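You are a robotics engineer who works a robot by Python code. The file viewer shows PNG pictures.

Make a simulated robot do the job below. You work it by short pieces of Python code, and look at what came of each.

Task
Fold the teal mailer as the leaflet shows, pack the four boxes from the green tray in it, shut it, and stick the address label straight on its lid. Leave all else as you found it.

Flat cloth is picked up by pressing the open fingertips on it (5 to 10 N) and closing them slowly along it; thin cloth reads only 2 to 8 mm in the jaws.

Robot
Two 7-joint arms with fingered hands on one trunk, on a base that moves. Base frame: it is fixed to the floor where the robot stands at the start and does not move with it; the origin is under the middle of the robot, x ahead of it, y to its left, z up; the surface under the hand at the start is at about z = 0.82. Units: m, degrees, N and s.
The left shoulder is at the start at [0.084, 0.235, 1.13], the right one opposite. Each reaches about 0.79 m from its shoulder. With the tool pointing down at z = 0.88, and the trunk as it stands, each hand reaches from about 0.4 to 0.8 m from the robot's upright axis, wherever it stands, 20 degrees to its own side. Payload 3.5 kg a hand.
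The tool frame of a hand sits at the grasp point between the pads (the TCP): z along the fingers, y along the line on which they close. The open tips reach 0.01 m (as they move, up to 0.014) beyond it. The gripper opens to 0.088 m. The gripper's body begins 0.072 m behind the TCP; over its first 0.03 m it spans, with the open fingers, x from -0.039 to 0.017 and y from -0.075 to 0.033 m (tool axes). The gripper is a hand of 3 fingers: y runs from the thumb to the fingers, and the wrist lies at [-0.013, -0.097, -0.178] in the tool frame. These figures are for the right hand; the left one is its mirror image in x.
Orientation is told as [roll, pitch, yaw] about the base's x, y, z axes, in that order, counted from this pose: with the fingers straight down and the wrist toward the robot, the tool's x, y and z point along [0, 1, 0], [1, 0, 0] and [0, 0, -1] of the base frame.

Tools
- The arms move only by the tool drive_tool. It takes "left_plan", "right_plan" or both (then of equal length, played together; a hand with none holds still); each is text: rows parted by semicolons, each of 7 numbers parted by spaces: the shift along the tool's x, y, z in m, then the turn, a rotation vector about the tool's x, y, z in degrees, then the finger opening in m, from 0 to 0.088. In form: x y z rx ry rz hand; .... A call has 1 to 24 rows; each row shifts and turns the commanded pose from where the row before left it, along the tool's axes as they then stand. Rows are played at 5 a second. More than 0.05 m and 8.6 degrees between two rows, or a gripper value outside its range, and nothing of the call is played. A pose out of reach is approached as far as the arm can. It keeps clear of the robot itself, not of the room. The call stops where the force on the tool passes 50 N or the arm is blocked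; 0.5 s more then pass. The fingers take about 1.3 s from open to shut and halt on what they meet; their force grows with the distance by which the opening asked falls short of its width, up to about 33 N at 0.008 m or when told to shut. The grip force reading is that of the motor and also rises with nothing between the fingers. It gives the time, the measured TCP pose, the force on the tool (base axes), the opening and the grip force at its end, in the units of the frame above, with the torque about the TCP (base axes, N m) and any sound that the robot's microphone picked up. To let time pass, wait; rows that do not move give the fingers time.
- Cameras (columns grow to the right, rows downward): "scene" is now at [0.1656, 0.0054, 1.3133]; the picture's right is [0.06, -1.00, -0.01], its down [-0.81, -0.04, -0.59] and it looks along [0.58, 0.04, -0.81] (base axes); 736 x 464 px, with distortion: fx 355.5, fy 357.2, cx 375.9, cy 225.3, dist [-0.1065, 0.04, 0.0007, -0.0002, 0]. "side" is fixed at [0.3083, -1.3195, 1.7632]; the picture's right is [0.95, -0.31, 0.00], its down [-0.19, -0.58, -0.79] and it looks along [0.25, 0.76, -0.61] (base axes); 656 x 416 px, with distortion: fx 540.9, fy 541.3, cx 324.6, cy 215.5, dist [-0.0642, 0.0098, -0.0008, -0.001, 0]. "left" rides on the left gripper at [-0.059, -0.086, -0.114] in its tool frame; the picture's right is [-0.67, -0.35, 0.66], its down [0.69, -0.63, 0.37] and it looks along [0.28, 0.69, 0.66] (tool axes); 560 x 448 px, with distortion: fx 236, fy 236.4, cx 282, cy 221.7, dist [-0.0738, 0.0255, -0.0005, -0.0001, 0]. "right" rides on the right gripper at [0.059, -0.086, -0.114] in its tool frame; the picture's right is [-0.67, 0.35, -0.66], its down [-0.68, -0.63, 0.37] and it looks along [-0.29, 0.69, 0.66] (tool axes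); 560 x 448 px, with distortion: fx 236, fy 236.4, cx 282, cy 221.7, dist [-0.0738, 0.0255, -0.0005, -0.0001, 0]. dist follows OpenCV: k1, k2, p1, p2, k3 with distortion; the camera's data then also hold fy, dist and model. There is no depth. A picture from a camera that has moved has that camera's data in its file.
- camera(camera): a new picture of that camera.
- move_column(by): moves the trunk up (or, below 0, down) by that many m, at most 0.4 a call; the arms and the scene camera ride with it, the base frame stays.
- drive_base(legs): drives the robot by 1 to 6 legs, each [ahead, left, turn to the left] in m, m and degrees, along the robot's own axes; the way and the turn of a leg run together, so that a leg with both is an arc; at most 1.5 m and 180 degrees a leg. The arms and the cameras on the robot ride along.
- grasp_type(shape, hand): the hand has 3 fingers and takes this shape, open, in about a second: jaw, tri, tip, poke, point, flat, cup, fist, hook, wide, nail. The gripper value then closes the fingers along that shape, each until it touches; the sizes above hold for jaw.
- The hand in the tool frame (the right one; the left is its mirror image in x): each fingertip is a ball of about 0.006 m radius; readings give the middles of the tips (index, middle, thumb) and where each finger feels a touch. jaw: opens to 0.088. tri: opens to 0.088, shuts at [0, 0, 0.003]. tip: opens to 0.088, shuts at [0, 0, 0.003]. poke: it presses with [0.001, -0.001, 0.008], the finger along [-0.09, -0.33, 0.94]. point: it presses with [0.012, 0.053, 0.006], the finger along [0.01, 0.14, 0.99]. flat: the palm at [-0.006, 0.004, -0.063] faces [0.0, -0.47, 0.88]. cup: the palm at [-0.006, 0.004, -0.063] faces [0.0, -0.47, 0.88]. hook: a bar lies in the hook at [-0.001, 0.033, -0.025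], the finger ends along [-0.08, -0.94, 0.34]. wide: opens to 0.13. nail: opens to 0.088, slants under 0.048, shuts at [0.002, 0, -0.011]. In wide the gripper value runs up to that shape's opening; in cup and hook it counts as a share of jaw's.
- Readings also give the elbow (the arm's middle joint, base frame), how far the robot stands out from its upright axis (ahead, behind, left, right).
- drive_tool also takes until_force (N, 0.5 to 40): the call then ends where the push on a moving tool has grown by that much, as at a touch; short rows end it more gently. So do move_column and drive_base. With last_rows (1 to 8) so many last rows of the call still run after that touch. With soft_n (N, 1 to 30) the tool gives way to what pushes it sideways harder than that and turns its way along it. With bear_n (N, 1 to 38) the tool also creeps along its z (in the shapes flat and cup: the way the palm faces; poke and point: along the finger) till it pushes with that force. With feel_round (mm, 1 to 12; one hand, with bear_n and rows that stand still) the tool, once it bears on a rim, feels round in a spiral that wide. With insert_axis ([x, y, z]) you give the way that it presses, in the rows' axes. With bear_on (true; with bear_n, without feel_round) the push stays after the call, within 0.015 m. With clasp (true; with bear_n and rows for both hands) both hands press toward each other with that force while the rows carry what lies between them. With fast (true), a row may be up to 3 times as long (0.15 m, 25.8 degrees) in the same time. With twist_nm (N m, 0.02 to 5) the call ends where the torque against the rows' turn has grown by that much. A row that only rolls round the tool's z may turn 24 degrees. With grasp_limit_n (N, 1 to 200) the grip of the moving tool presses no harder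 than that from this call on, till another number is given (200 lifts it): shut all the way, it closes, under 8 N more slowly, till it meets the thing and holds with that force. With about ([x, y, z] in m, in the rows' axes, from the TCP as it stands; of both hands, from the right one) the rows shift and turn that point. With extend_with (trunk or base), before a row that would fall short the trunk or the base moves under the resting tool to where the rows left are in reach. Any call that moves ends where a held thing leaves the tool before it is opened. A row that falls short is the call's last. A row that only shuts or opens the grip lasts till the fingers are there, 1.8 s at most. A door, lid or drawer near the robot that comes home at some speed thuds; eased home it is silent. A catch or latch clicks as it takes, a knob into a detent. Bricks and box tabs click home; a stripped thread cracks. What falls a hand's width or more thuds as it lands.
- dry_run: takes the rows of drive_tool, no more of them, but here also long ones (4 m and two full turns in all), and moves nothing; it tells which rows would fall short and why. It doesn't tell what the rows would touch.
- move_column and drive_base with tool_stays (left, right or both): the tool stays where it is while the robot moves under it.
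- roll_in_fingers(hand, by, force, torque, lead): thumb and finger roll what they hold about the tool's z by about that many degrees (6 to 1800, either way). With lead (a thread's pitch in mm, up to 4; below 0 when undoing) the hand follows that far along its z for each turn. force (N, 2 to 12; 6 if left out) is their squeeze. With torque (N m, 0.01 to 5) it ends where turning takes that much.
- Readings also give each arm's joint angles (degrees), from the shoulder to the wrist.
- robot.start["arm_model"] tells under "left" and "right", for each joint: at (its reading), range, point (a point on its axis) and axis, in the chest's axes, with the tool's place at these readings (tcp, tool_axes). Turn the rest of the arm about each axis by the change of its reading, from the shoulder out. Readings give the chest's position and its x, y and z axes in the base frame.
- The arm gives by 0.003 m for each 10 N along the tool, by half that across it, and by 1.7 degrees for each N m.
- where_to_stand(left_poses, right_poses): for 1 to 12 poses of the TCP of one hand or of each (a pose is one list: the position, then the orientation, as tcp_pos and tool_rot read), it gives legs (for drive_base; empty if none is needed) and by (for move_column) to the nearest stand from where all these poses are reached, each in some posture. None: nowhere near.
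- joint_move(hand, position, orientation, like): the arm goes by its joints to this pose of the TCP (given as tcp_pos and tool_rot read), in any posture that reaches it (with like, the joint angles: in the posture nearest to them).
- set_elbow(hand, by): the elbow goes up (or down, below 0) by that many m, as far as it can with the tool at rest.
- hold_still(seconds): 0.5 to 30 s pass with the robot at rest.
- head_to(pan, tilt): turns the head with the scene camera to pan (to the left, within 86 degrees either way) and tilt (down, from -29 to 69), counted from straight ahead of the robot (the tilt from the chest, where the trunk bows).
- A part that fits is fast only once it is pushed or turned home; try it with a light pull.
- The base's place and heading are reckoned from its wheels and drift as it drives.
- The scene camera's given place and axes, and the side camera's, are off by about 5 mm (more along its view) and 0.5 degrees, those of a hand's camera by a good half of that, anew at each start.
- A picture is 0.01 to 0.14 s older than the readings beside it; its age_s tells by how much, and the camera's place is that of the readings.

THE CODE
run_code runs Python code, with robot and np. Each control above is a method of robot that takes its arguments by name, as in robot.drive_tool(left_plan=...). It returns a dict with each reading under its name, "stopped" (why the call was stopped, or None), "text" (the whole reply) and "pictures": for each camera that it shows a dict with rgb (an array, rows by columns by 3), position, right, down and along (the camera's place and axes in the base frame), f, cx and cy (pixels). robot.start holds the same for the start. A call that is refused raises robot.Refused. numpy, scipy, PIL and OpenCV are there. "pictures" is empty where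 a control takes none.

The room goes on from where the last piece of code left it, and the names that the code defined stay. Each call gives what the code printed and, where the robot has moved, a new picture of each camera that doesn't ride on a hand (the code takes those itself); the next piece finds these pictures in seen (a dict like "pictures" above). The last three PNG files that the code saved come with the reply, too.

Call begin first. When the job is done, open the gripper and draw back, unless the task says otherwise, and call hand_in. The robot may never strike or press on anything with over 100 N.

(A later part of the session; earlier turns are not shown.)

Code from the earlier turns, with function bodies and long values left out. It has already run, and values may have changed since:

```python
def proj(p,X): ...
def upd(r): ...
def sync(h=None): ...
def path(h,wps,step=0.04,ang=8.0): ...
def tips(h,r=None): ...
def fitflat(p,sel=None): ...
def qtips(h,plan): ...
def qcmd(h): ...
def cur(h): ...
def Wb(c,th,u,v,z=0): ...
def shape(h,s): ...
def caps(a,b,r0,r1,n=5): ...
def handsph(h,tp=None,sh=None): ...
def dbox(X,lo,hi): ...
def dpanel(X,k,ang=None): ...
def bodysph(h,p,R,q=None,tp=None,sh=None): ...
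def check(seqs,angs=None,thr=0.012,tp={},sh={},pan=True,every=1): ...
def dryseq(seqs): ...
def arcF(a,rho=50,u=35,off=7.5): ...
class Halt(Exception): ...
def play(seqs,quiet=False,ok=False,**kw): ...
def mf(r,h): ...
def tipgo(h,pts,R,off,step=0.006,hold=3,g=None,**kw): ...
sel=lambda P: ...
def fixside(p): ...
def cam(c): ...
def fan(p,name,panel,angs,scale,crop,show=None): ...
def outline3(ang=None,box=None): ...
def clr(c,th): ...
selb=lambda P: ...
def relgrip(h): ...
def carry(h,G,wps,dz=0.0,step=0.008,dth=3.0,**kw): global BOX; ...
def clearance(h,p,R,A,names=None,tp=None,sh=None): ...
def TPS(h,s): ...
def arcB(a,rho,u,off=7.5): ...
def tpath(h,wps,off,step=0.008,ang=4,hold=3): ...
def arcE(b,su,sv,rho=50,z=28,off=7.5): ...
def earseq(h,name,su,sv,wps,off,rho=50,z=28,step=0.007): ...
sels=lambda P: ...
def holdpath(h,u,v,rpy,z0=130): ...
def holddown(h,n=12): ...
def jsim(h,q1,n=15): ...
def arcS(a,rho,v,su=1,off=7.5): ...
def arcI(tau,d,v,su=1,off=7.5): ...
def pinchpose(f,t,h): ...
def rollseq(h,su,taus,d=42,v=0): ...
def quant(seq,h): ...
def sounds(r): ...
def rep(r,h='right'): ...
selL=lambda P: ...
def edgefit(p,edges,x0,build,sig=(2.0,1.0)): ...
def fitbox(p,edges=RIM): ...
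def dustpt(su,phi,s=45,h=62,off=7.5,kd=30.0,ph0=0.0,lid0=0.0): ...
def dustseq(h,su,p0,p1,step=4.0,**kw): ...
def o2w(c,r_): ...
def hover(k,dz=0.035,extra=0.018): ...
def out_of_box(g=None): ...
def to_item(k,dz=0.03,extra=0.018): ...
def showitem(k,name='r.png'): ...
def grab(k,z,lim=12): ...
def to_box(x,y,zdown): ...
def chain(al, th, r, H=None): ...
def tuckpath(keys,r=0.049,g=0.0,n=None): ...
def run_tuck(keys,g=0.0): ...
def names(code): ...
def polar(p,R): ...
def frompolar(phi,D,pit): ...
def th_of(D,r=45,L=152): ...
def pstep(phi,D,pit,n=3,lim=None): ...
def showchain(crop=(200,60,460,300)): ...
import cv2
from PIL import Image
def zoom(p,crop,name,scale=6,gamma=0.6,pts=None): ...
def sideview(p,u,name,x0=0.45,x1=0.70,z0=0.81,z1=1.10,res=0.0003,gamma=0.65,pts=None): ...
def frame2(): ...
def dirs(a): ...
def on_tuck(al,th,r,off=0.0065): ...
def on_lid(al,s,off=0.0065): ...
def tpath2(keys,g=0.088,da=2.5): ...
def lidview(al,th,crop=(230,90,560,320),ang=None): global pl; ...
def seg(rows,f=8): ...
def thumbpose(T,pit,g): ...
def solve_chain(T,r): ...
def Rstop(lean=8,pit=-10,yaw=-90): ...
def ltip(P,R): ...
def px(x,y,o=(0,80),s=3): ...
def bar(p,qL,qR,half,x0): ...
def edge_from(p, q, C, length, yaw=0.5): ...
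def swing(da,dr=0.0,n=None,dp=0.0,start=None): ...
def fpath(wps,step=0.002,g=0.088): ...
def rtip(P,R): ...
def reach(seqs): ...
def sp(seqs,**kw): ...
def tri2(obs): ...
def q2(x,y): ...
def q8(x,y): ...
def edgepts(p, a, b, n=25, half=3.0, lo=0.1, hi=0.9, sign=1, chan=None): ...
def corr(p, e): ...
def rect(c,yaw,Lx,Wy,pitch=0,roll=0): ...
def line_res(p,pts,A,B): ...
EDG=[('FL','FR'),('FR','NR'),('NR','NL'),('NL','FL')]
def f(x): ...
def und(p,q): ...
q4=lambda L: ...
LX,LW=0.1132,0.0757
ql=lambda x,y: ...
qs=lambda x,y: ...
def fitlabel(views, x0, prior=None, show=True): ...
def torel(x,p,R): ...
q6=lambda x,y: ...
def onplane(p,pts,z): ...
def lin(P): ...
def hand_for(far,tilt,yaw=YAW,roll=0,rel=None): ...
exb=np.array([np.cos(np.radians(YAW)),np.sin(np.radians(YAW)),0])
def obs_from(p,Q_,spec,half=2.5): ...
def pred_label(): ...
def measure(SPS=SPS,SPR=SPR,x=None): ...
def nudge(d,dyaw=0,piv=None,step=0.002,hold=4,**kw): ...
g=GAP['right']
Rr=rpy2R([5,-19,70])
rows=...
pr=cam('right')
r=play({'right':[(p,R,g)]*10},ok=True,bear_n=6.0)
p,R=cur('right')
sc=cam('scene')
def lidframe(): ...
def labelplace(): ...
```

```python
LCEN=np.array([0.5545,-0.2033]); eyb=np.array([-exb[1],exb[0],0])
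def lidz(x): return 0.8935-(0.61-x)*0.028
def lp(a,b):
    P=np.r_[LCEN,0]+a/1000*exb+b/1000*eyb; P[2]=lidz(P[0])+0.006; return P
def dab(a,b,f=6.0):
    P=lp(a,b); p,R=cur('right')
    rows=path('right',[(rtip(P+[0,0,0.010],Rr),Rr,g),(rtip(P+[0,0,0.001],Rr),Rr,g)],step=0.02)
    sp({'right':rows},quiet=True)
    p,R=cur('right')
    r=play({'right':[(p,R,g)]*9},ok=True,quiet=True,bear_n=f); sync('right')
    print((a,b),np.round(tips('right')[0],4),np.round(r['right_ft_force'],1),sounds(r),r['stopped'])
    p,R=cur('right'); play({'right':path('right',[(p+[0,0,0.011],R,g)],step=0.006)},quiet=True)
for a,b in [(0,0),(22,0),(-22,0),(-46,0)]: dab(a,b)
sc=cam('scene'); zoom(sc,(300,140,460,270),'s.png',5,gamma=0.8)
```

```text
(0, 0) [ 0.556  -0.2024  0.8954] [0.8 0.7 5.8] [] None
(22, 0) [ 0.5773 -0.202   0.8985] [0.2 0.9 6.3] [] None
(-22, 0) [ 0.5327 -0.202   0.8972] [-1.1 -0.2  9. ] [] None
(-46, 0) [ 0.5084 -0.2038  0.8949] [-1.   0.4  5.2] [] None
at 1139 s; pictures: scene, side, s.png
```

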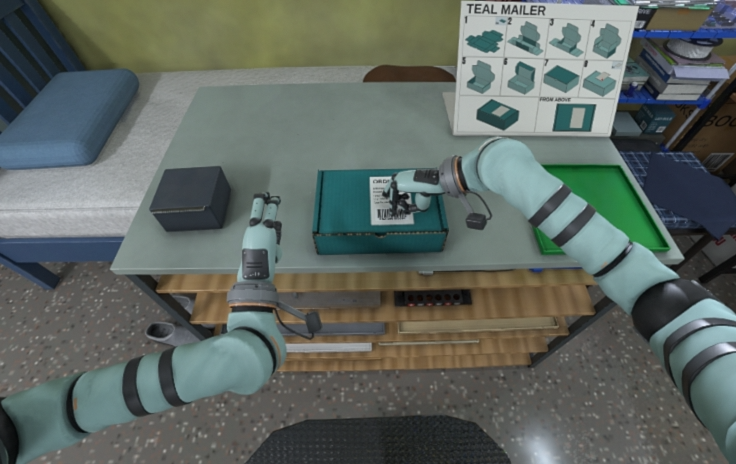

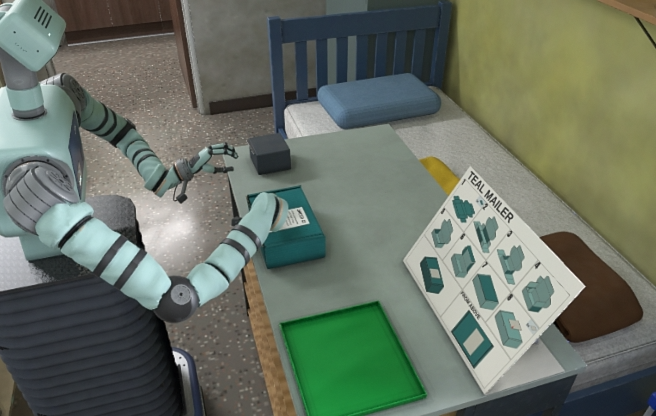

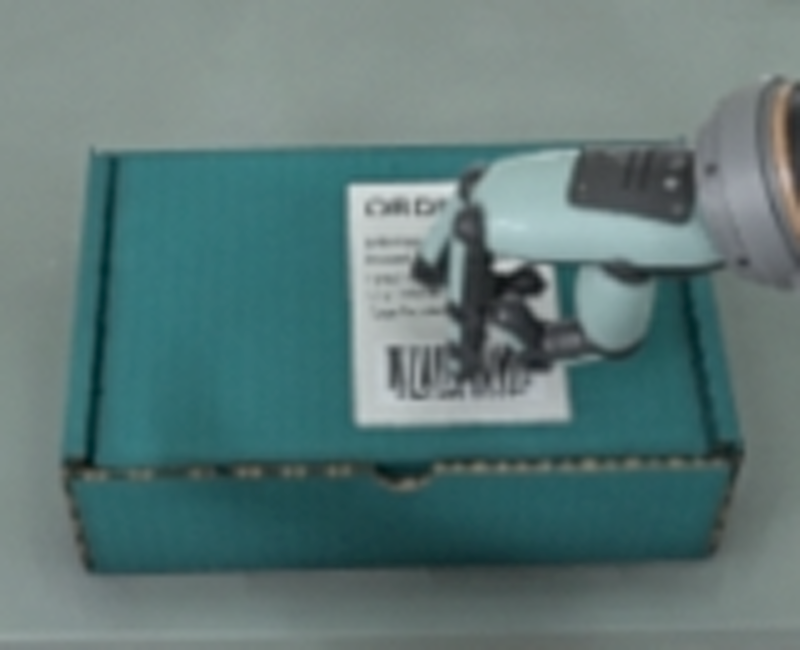

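```python
for a,b in [(-47,28),(-23,28),(0,28),(23,28),(47,28),(47,0),(47,-28),(23,-28),(0,-28),(-23,-28),(-47,-28)]: dab(a,b)
p,R=cur('right'); sp({'right':path('right',[(p+[0.05,-0.08,0.07],R,g)],step=0.025)},quiet=True)
sc=cam('scene'); zoom(sc,(300,140,460,270),'s.png',6,gamma=0.8); lidframe(); labelplace()
pr=cam('right'); zoom(pr,(0,40,380,380),'r.png',3,gamma=0.8)
```

```text
(-47, 28) [ 0.5074 -0.1767  0.8956] [-0.3 -0.8  5.1] [] None
(-23, 28) [ 0.5318 -0.1743  0.8977] [-0.7 -2.9  5.5] [] None
(0, 28) [ 0.5535 -0.1734  0.8962] [-1.8 -2.3  6.4] [] None
(23, 28) [ 0.5766 -0.1741  0.8967] [0.1 0.2 5.6] [] None
(47, 28) [ 0.6025 -0.1747  0.8977] [-0.8 -0.1  5.6] [] None
(47, 0) [ 0.6012 -0.2032  0.8989] [0.5 0.8 5.6] [] None
(47, -28) [ 0.6028 -0.2309  0.8985] [-1.9 -0.6  5.4] [] None
(23, -28) [ 0.5785 -0.2305  0.8975] [-0.5 -0.4  7. ] [] None
(0, -28) [ 0.5555 -0.2282  0.8972] [-1.4 -1.7  6. ] [] None
(-23, -28) [ 0.5321 -0.2298  0.8956] [0.1 0.  6.4] [] None
(-47, -28) [ 0.5062 -0.2322  0.8944] [0.1 0.7 5.4] [] None
back (array([ 0.6328, -0.181 ,  0.893 ]), np.float64(0.6))
left (array([ 0.5531, -0.0632,  0.893 ]), np.float64(0.74))
right (array([ 0.555 , -0.3002,  0.893 ]), np.float64(0.73))
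frontbot (array([ 0.4813, -0.1818,  0.8205]), np.float64(0.35))
label FL FR (array([ 0.6118, -0.2011,  0.893 ]), np.float64(1.44))
label FR NR (array([ 0.5533, -0.2413,  0.892 ]), np.float64(0.46))
label NR NL (array([ 0.4971, -0.2023,  0.8905]), np.float64(0.99))
label NL FL (array([ 0.5522, -0.1654,  0.892 ]), np.float64(0.78))
at 1183 s; pictures: scene, side, s.png, r.png
```

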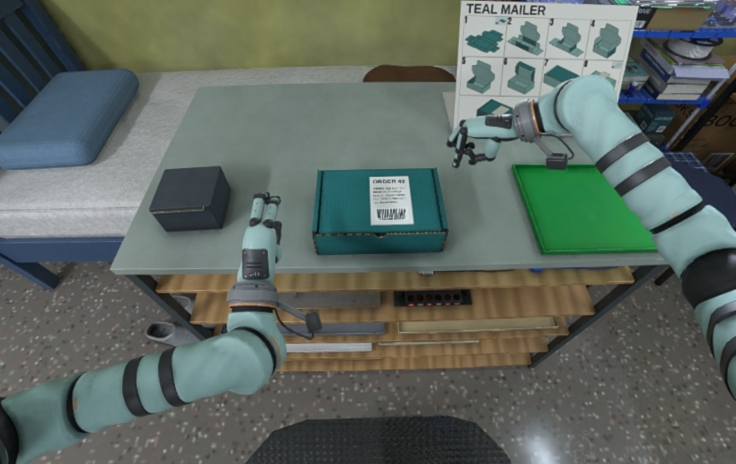

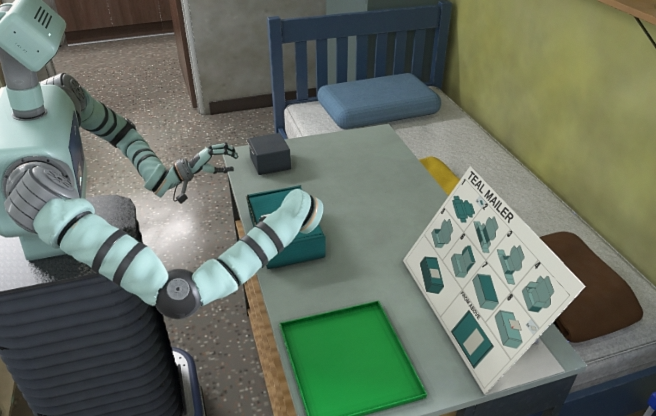

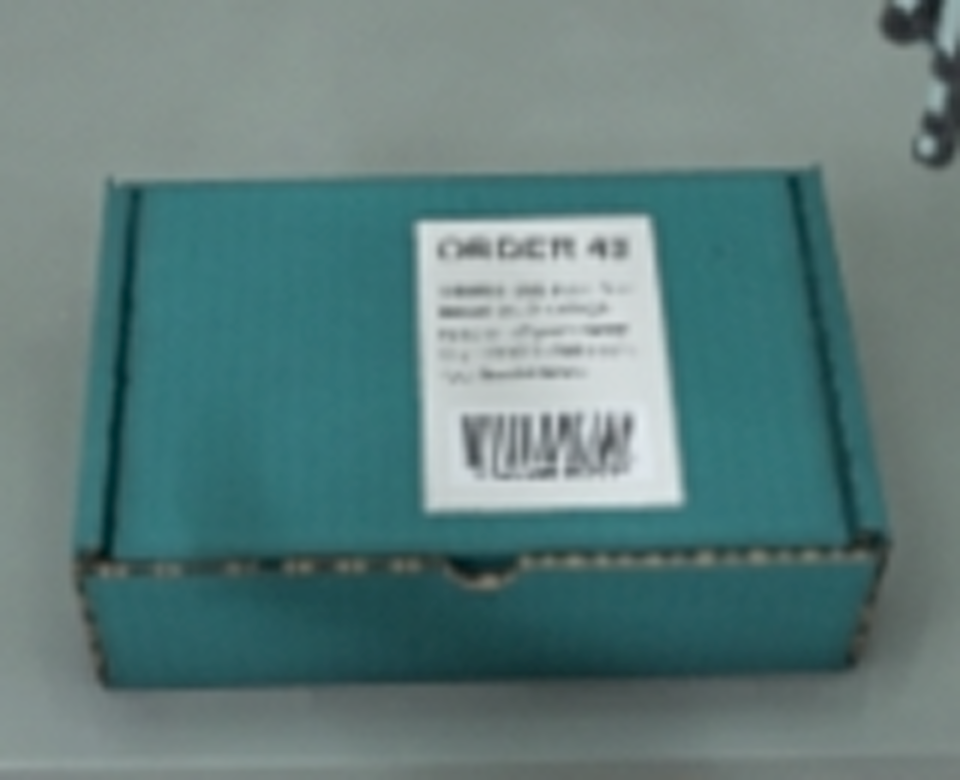

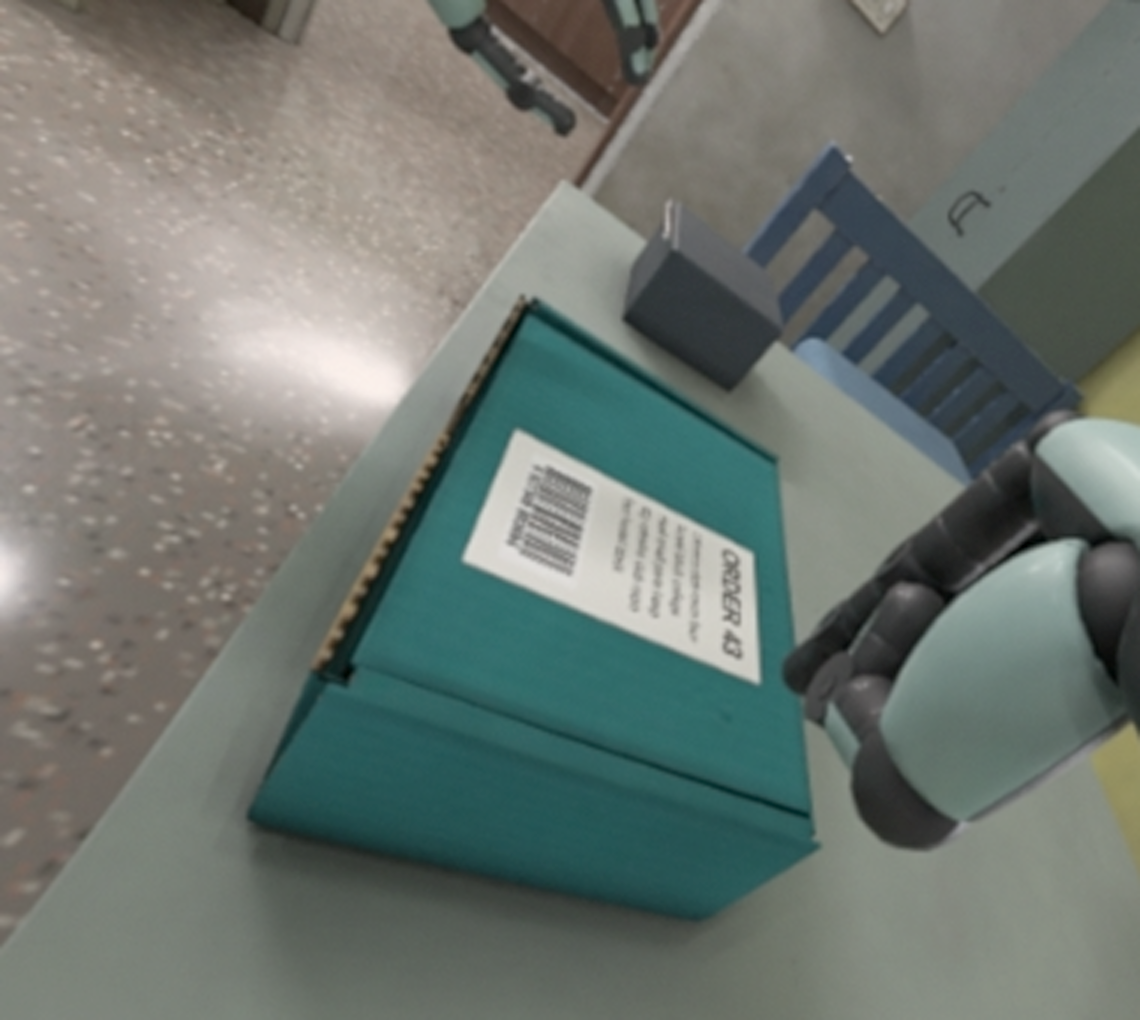

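```python
P=lp(-10,0)
sp({'right':path('right',[(rtip(P+[0,0,0.03],Rr),Rr,g),(rtip(P+[0,0,0.010],Rr),Rr,g),(rtip(P+[0,0,0.001],Rr),Rr,g)],step=0.02)},quiet=True)
p,R=cur('right')
r=play({'right':[(p,R,g)]*6},ok=True,quiet=True,bear_n=5); sync('right')
for i in range(3):
    p,R=cur('right')
    r=play({'right':[(p+exb*0.001*k,R,g) for k in range(1,5)]},ok=True,quiet=True,bear_n=5); sync('right')
    print(np.round(tips('right')[0],4),r['right_ft_force'],sounds(r))
p,R=cur('right'); play({'right':path('right',[(p+[0,0,0.012],R,g)],step=0.006)},quiet=True)
p,R=cur('right'); sp({'right':path('right',[(p+[0.02,-0.09,0.07],R,g)],step=0.025)},quiet=True)
sc=cam('scene'); zoom(sc,(300,140,460,270),'s.png',6,gamma=0.8); lidframe(); labelplace()
```

```text
[ 0.5473 -0.2016  0.8966] [-1.6, -0.1, 6.4] []
[ 0.551  -0.2008  0.8978] [-0.9, -0.5, 5.0] []
[ 0.5556 -0.2     0.8973] [-2.1, 0.9, 4.9] []
back (array([ 0.6329, -0.1809,  0.893 ]), np.float64(0.62))
left (array([ 0.5531, -0.0632,  0.893 ]), np.float64(0.7))
right (array([ 0.5551, -0.3002,  0.893 ]), np.float64(0.7))
frontbot (array([ 0.4813, -0.1817,  0.8205]), np.float64(0.3))
label FL FR (array([ 0.6119, -0.2011,  0.893 ]), np.float64(1.49))
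label FR NR (array([ 0.5533, -0.2412,  0.892 ]), np.float64(0.43))
label NR NL (array([ 0.4971, -0.2023,  0.8905]), np.float64(0.83))
label NL FL (array([ 0.5522, -0.1654,  0.892 ]), np.float64(0.8))
at 1193 s; pictures: scene, side, s.png
```

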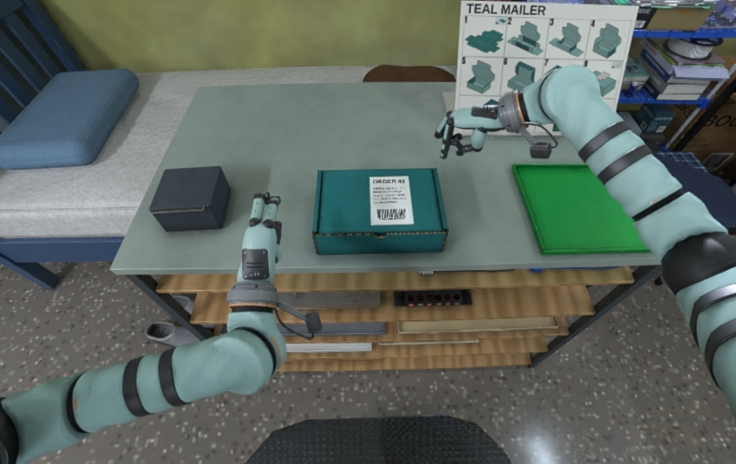

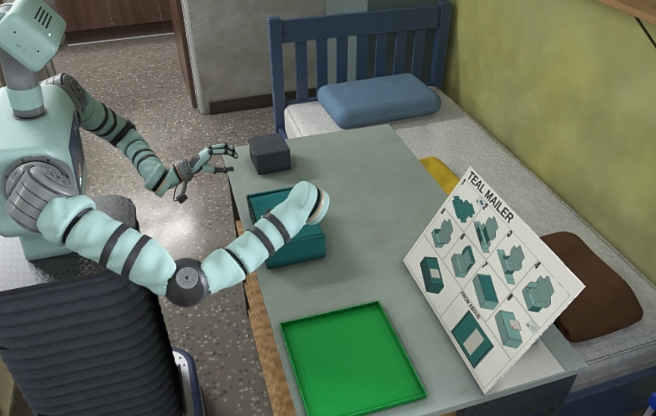

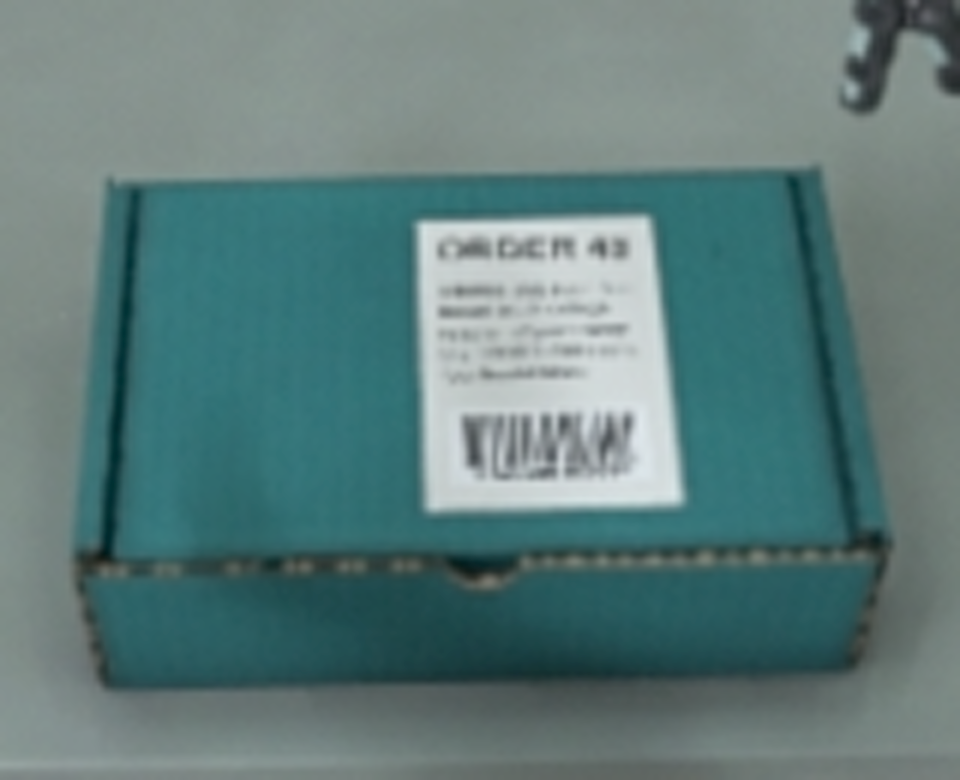

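```python
def stroke(b,f=7.5):
    P=lp(-49,b)
    sp({'right':path('right',[(rtip(P+[0,0,0.012],Rr),Rr,g),(rtip(P+[0,0,0.001],Rr),Rr,g)],step=0.025)},quiet=True)
    p,R=cur('right'); play({'right':[(p,R,g)]*6},ok=True,quiet=True,bear_n=f); sync('right')
    p,R=cur('right'); d=lp(49,b)-lp(-49,b)
    r=play({'right':[(p+d*k/22,R,g) for k in range(1,23)]},ok=True,quiet=True,bear_n=f); sync('right')
    print(b,np.round(tips('right')[0],4),r['right_ft_force'],sounds(r),r['stopped'])
    p,R=cur('right'); play({'right':path('right',[(p+[0,0,0.013],R,g)],step=0.007)},quiet=True)
    return r
for b in (0,15,-15,29,-29):
    r=stroke(b)
    if r['stopped']: break
dab(0,0,f=10.5)
p,R=cur('right'); sp({'right':path('right',[(p+[0.02,-0.09,0.07],R,g)],step=0.025)},quiet=True)
sc=cam('scene'); zoom(sc,(300,140,460,270),'s.png',6,gamma=0.8); lidframe(); labelplace()
pr=cam('right'); zoom(pr,(0,40,380,380),'r.png',3,gamma=0.8)
```

```text
0 [ 0.6053 -0.2002  0.899 ] [-2.8, -0.3, 6.4] [] None
15 [ 0.6035 -0.1854  0.8985] [-3.6, -0.4, 7.2] [] None
-15 [ 0.6023 -0.2211  0.8985] [-2.3, -0.4, 6.1] [] None
29 [ 0.6007 -0.177   0.8983] [-3.3, 1.5, 9.5] [] None
-29 [ 0.6064 -0.2305  0.8972] [-4.1, -0.3, 8.9] [] None
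(0, 0) [ 0.5543 -0.2016  0.8956] [-0.7  0.5 10.1] [] None
back (array([ 0.6335, -0.1811,  0.893 ]), np.float64(0.7))
left (array([ 0.5531, -0.0633,  0.893 ]), np.float64(0.75))
right (array([ 0.5549, -0.3002,  0.893 ]), np.float64(0.71))
frontbot (array([ 0.4817, -0.1818,  0.8205]), np.float64(0.34))
label FL FR (array([ 0.6127, -0.2012,  0.893 ]), np.float64(1.42))
label FR NR (array([ 0.5533, -0.2413,  0.892 ]), np.float64(0.47))
label NR NL (array([ 0.4977, -0.2023,  0.8905]), np.float64(0.82))
label NL FL (array([ 0.5522, -0.1655,  0.892 ]), np.float64(0.86))
at 1245 s; pictures: scene, side, s.png, r.png
```

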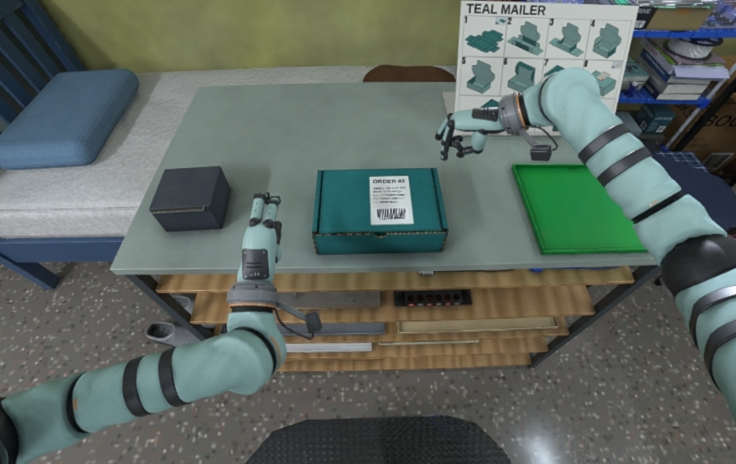

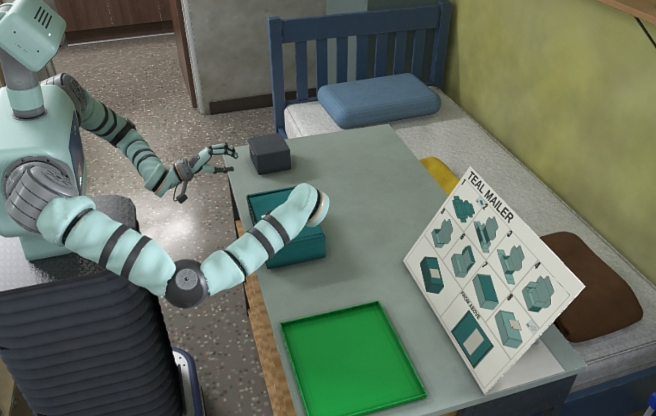

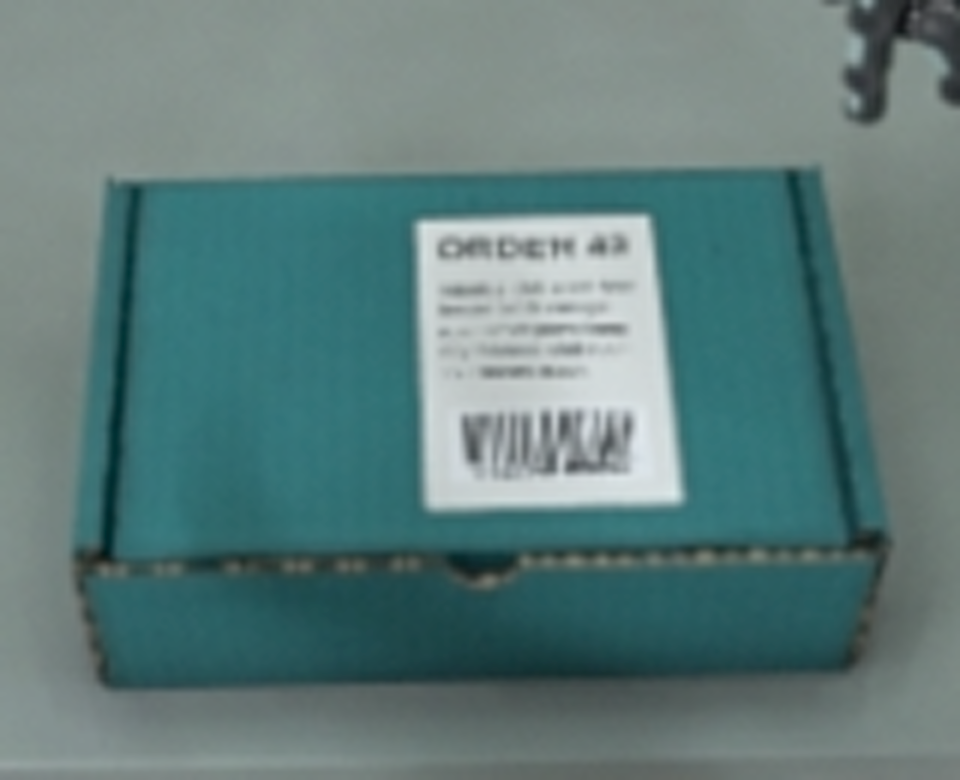

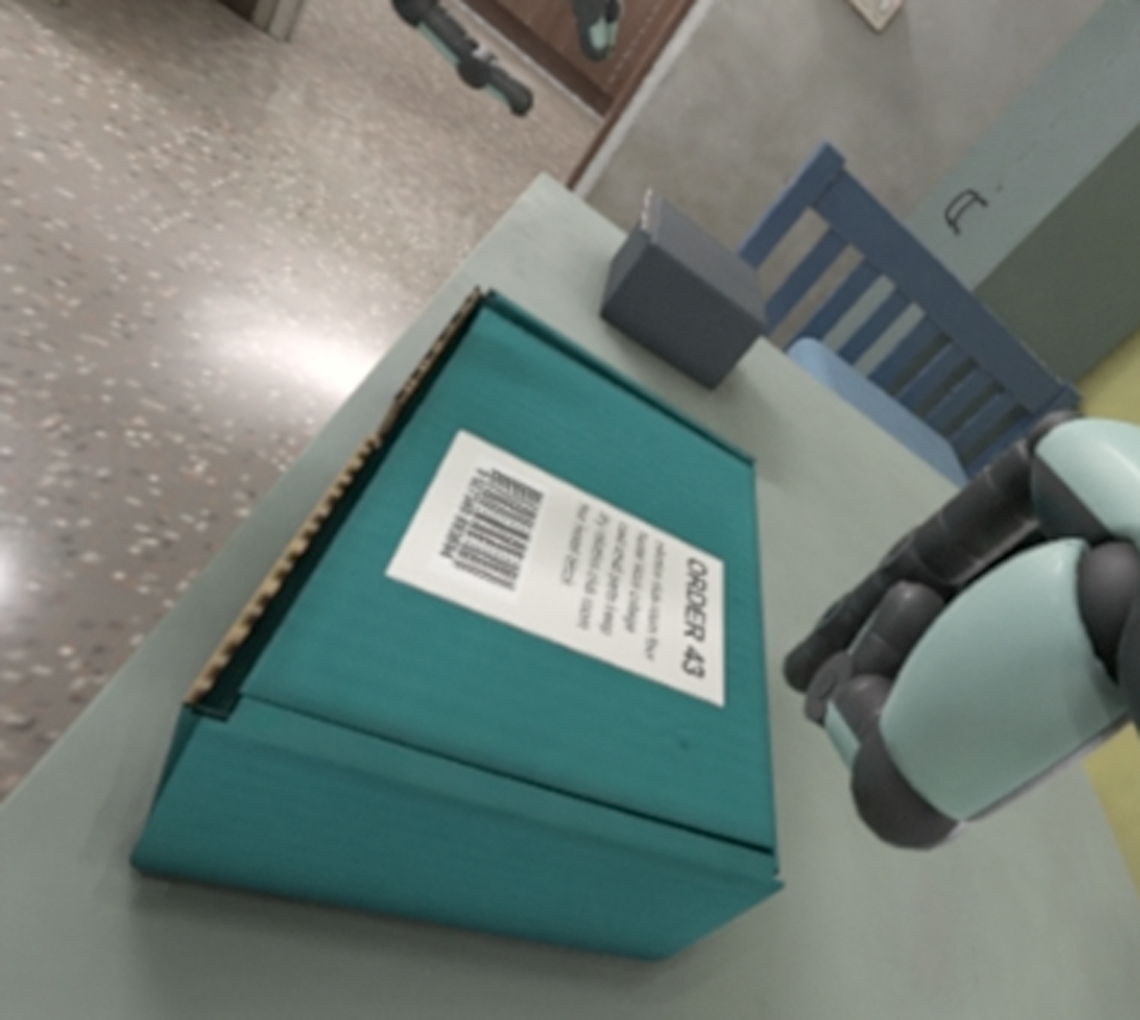

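```python
sp({'right':path('right',[((0.52,-0.42,1.03),(0,-15,30),g)],step=0.03)},quiet=True)
shape('right','jaw'); sync('right')
p,R=cur('left'); sp({'left':path('left',[((0.45,0.03,1.02),(0,-60,0),0.088)],step=0.03)},quiet=True)
p,R=cur('right'); play({'right':[(p,R,0.088)]*2},quiet=True,ok=True)
r=upd(robot.drive_base(legs=[[-0.15,0,0]])); sync()
r=upd(robot.head_to(pan=-3,tilt=40))
r=upd(robot.hold_still(seconds=30)); print(r['left_finger_gap'],r['right_finger_gap'],r['left_tcp_pos'],r['right_tcp_pos'],sounds(r))
sd=cam('side'); sc=cam('scene')
s0=robot.start['pictures']['side']['rgb']
Image.fromarray(cv2.resize(np.vstack([s0[110:416,200:610],sd['rgb'][110:416,200:610]]),None,fx=2,fy=2,interpolation=cv2.INTER_CUBIC)).save('cmp.png')
zoom(sd,(230,170,350,280),'s.png',8,gamma=0.7)
```

```text
0.0794 0.0826 [0.3168, 0.0283, 1.0197] [0.387, -0.4211, 1.0289] []
at 1290 s; pictures: scene, side, cmp.png, s.png
```

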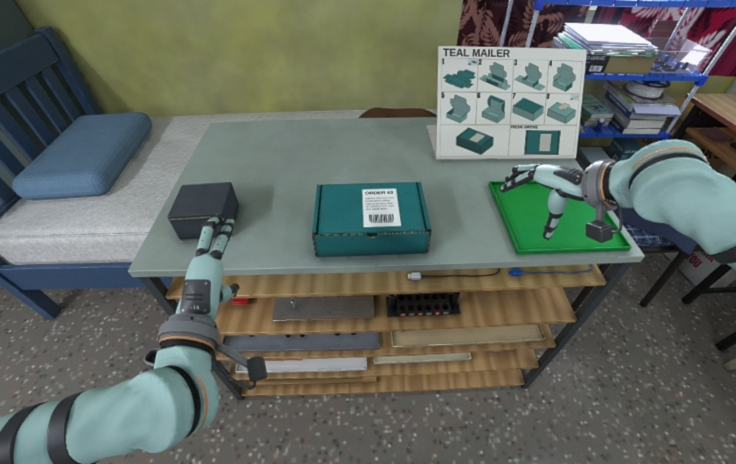

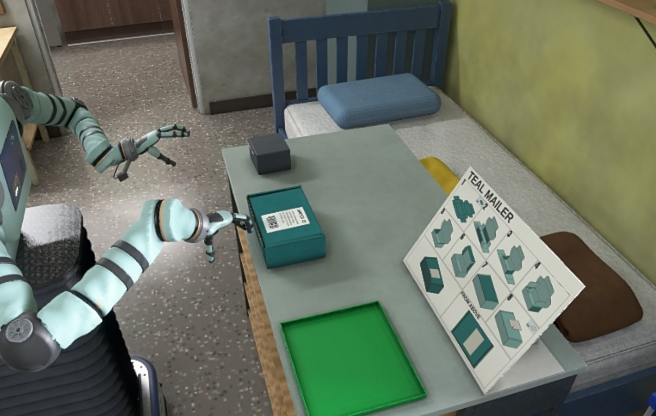

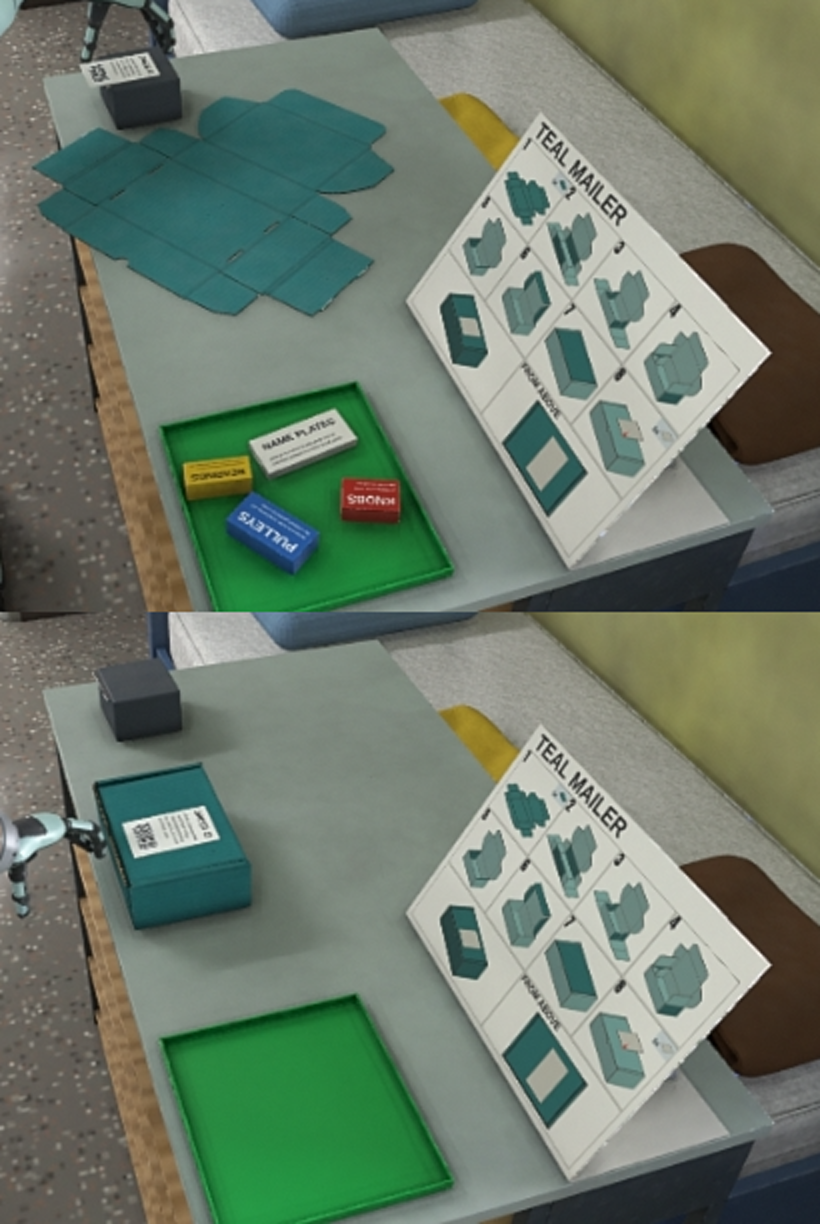

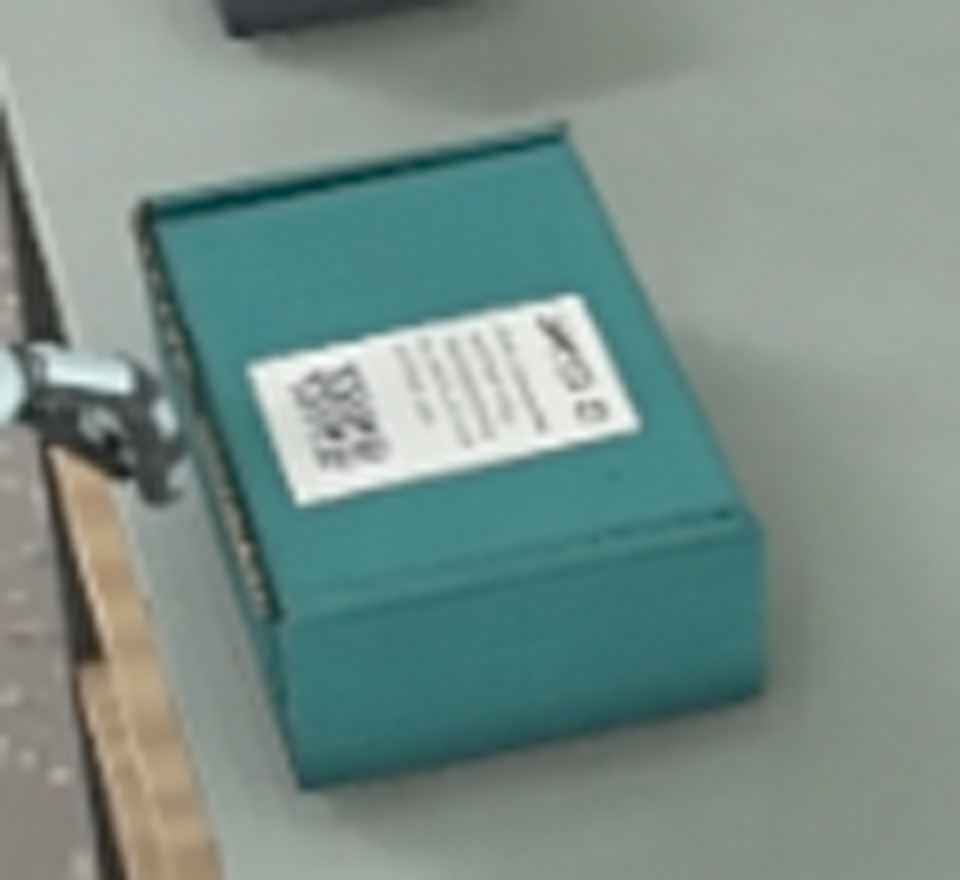

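Request:
hand_in()

```text
Handed in.
```

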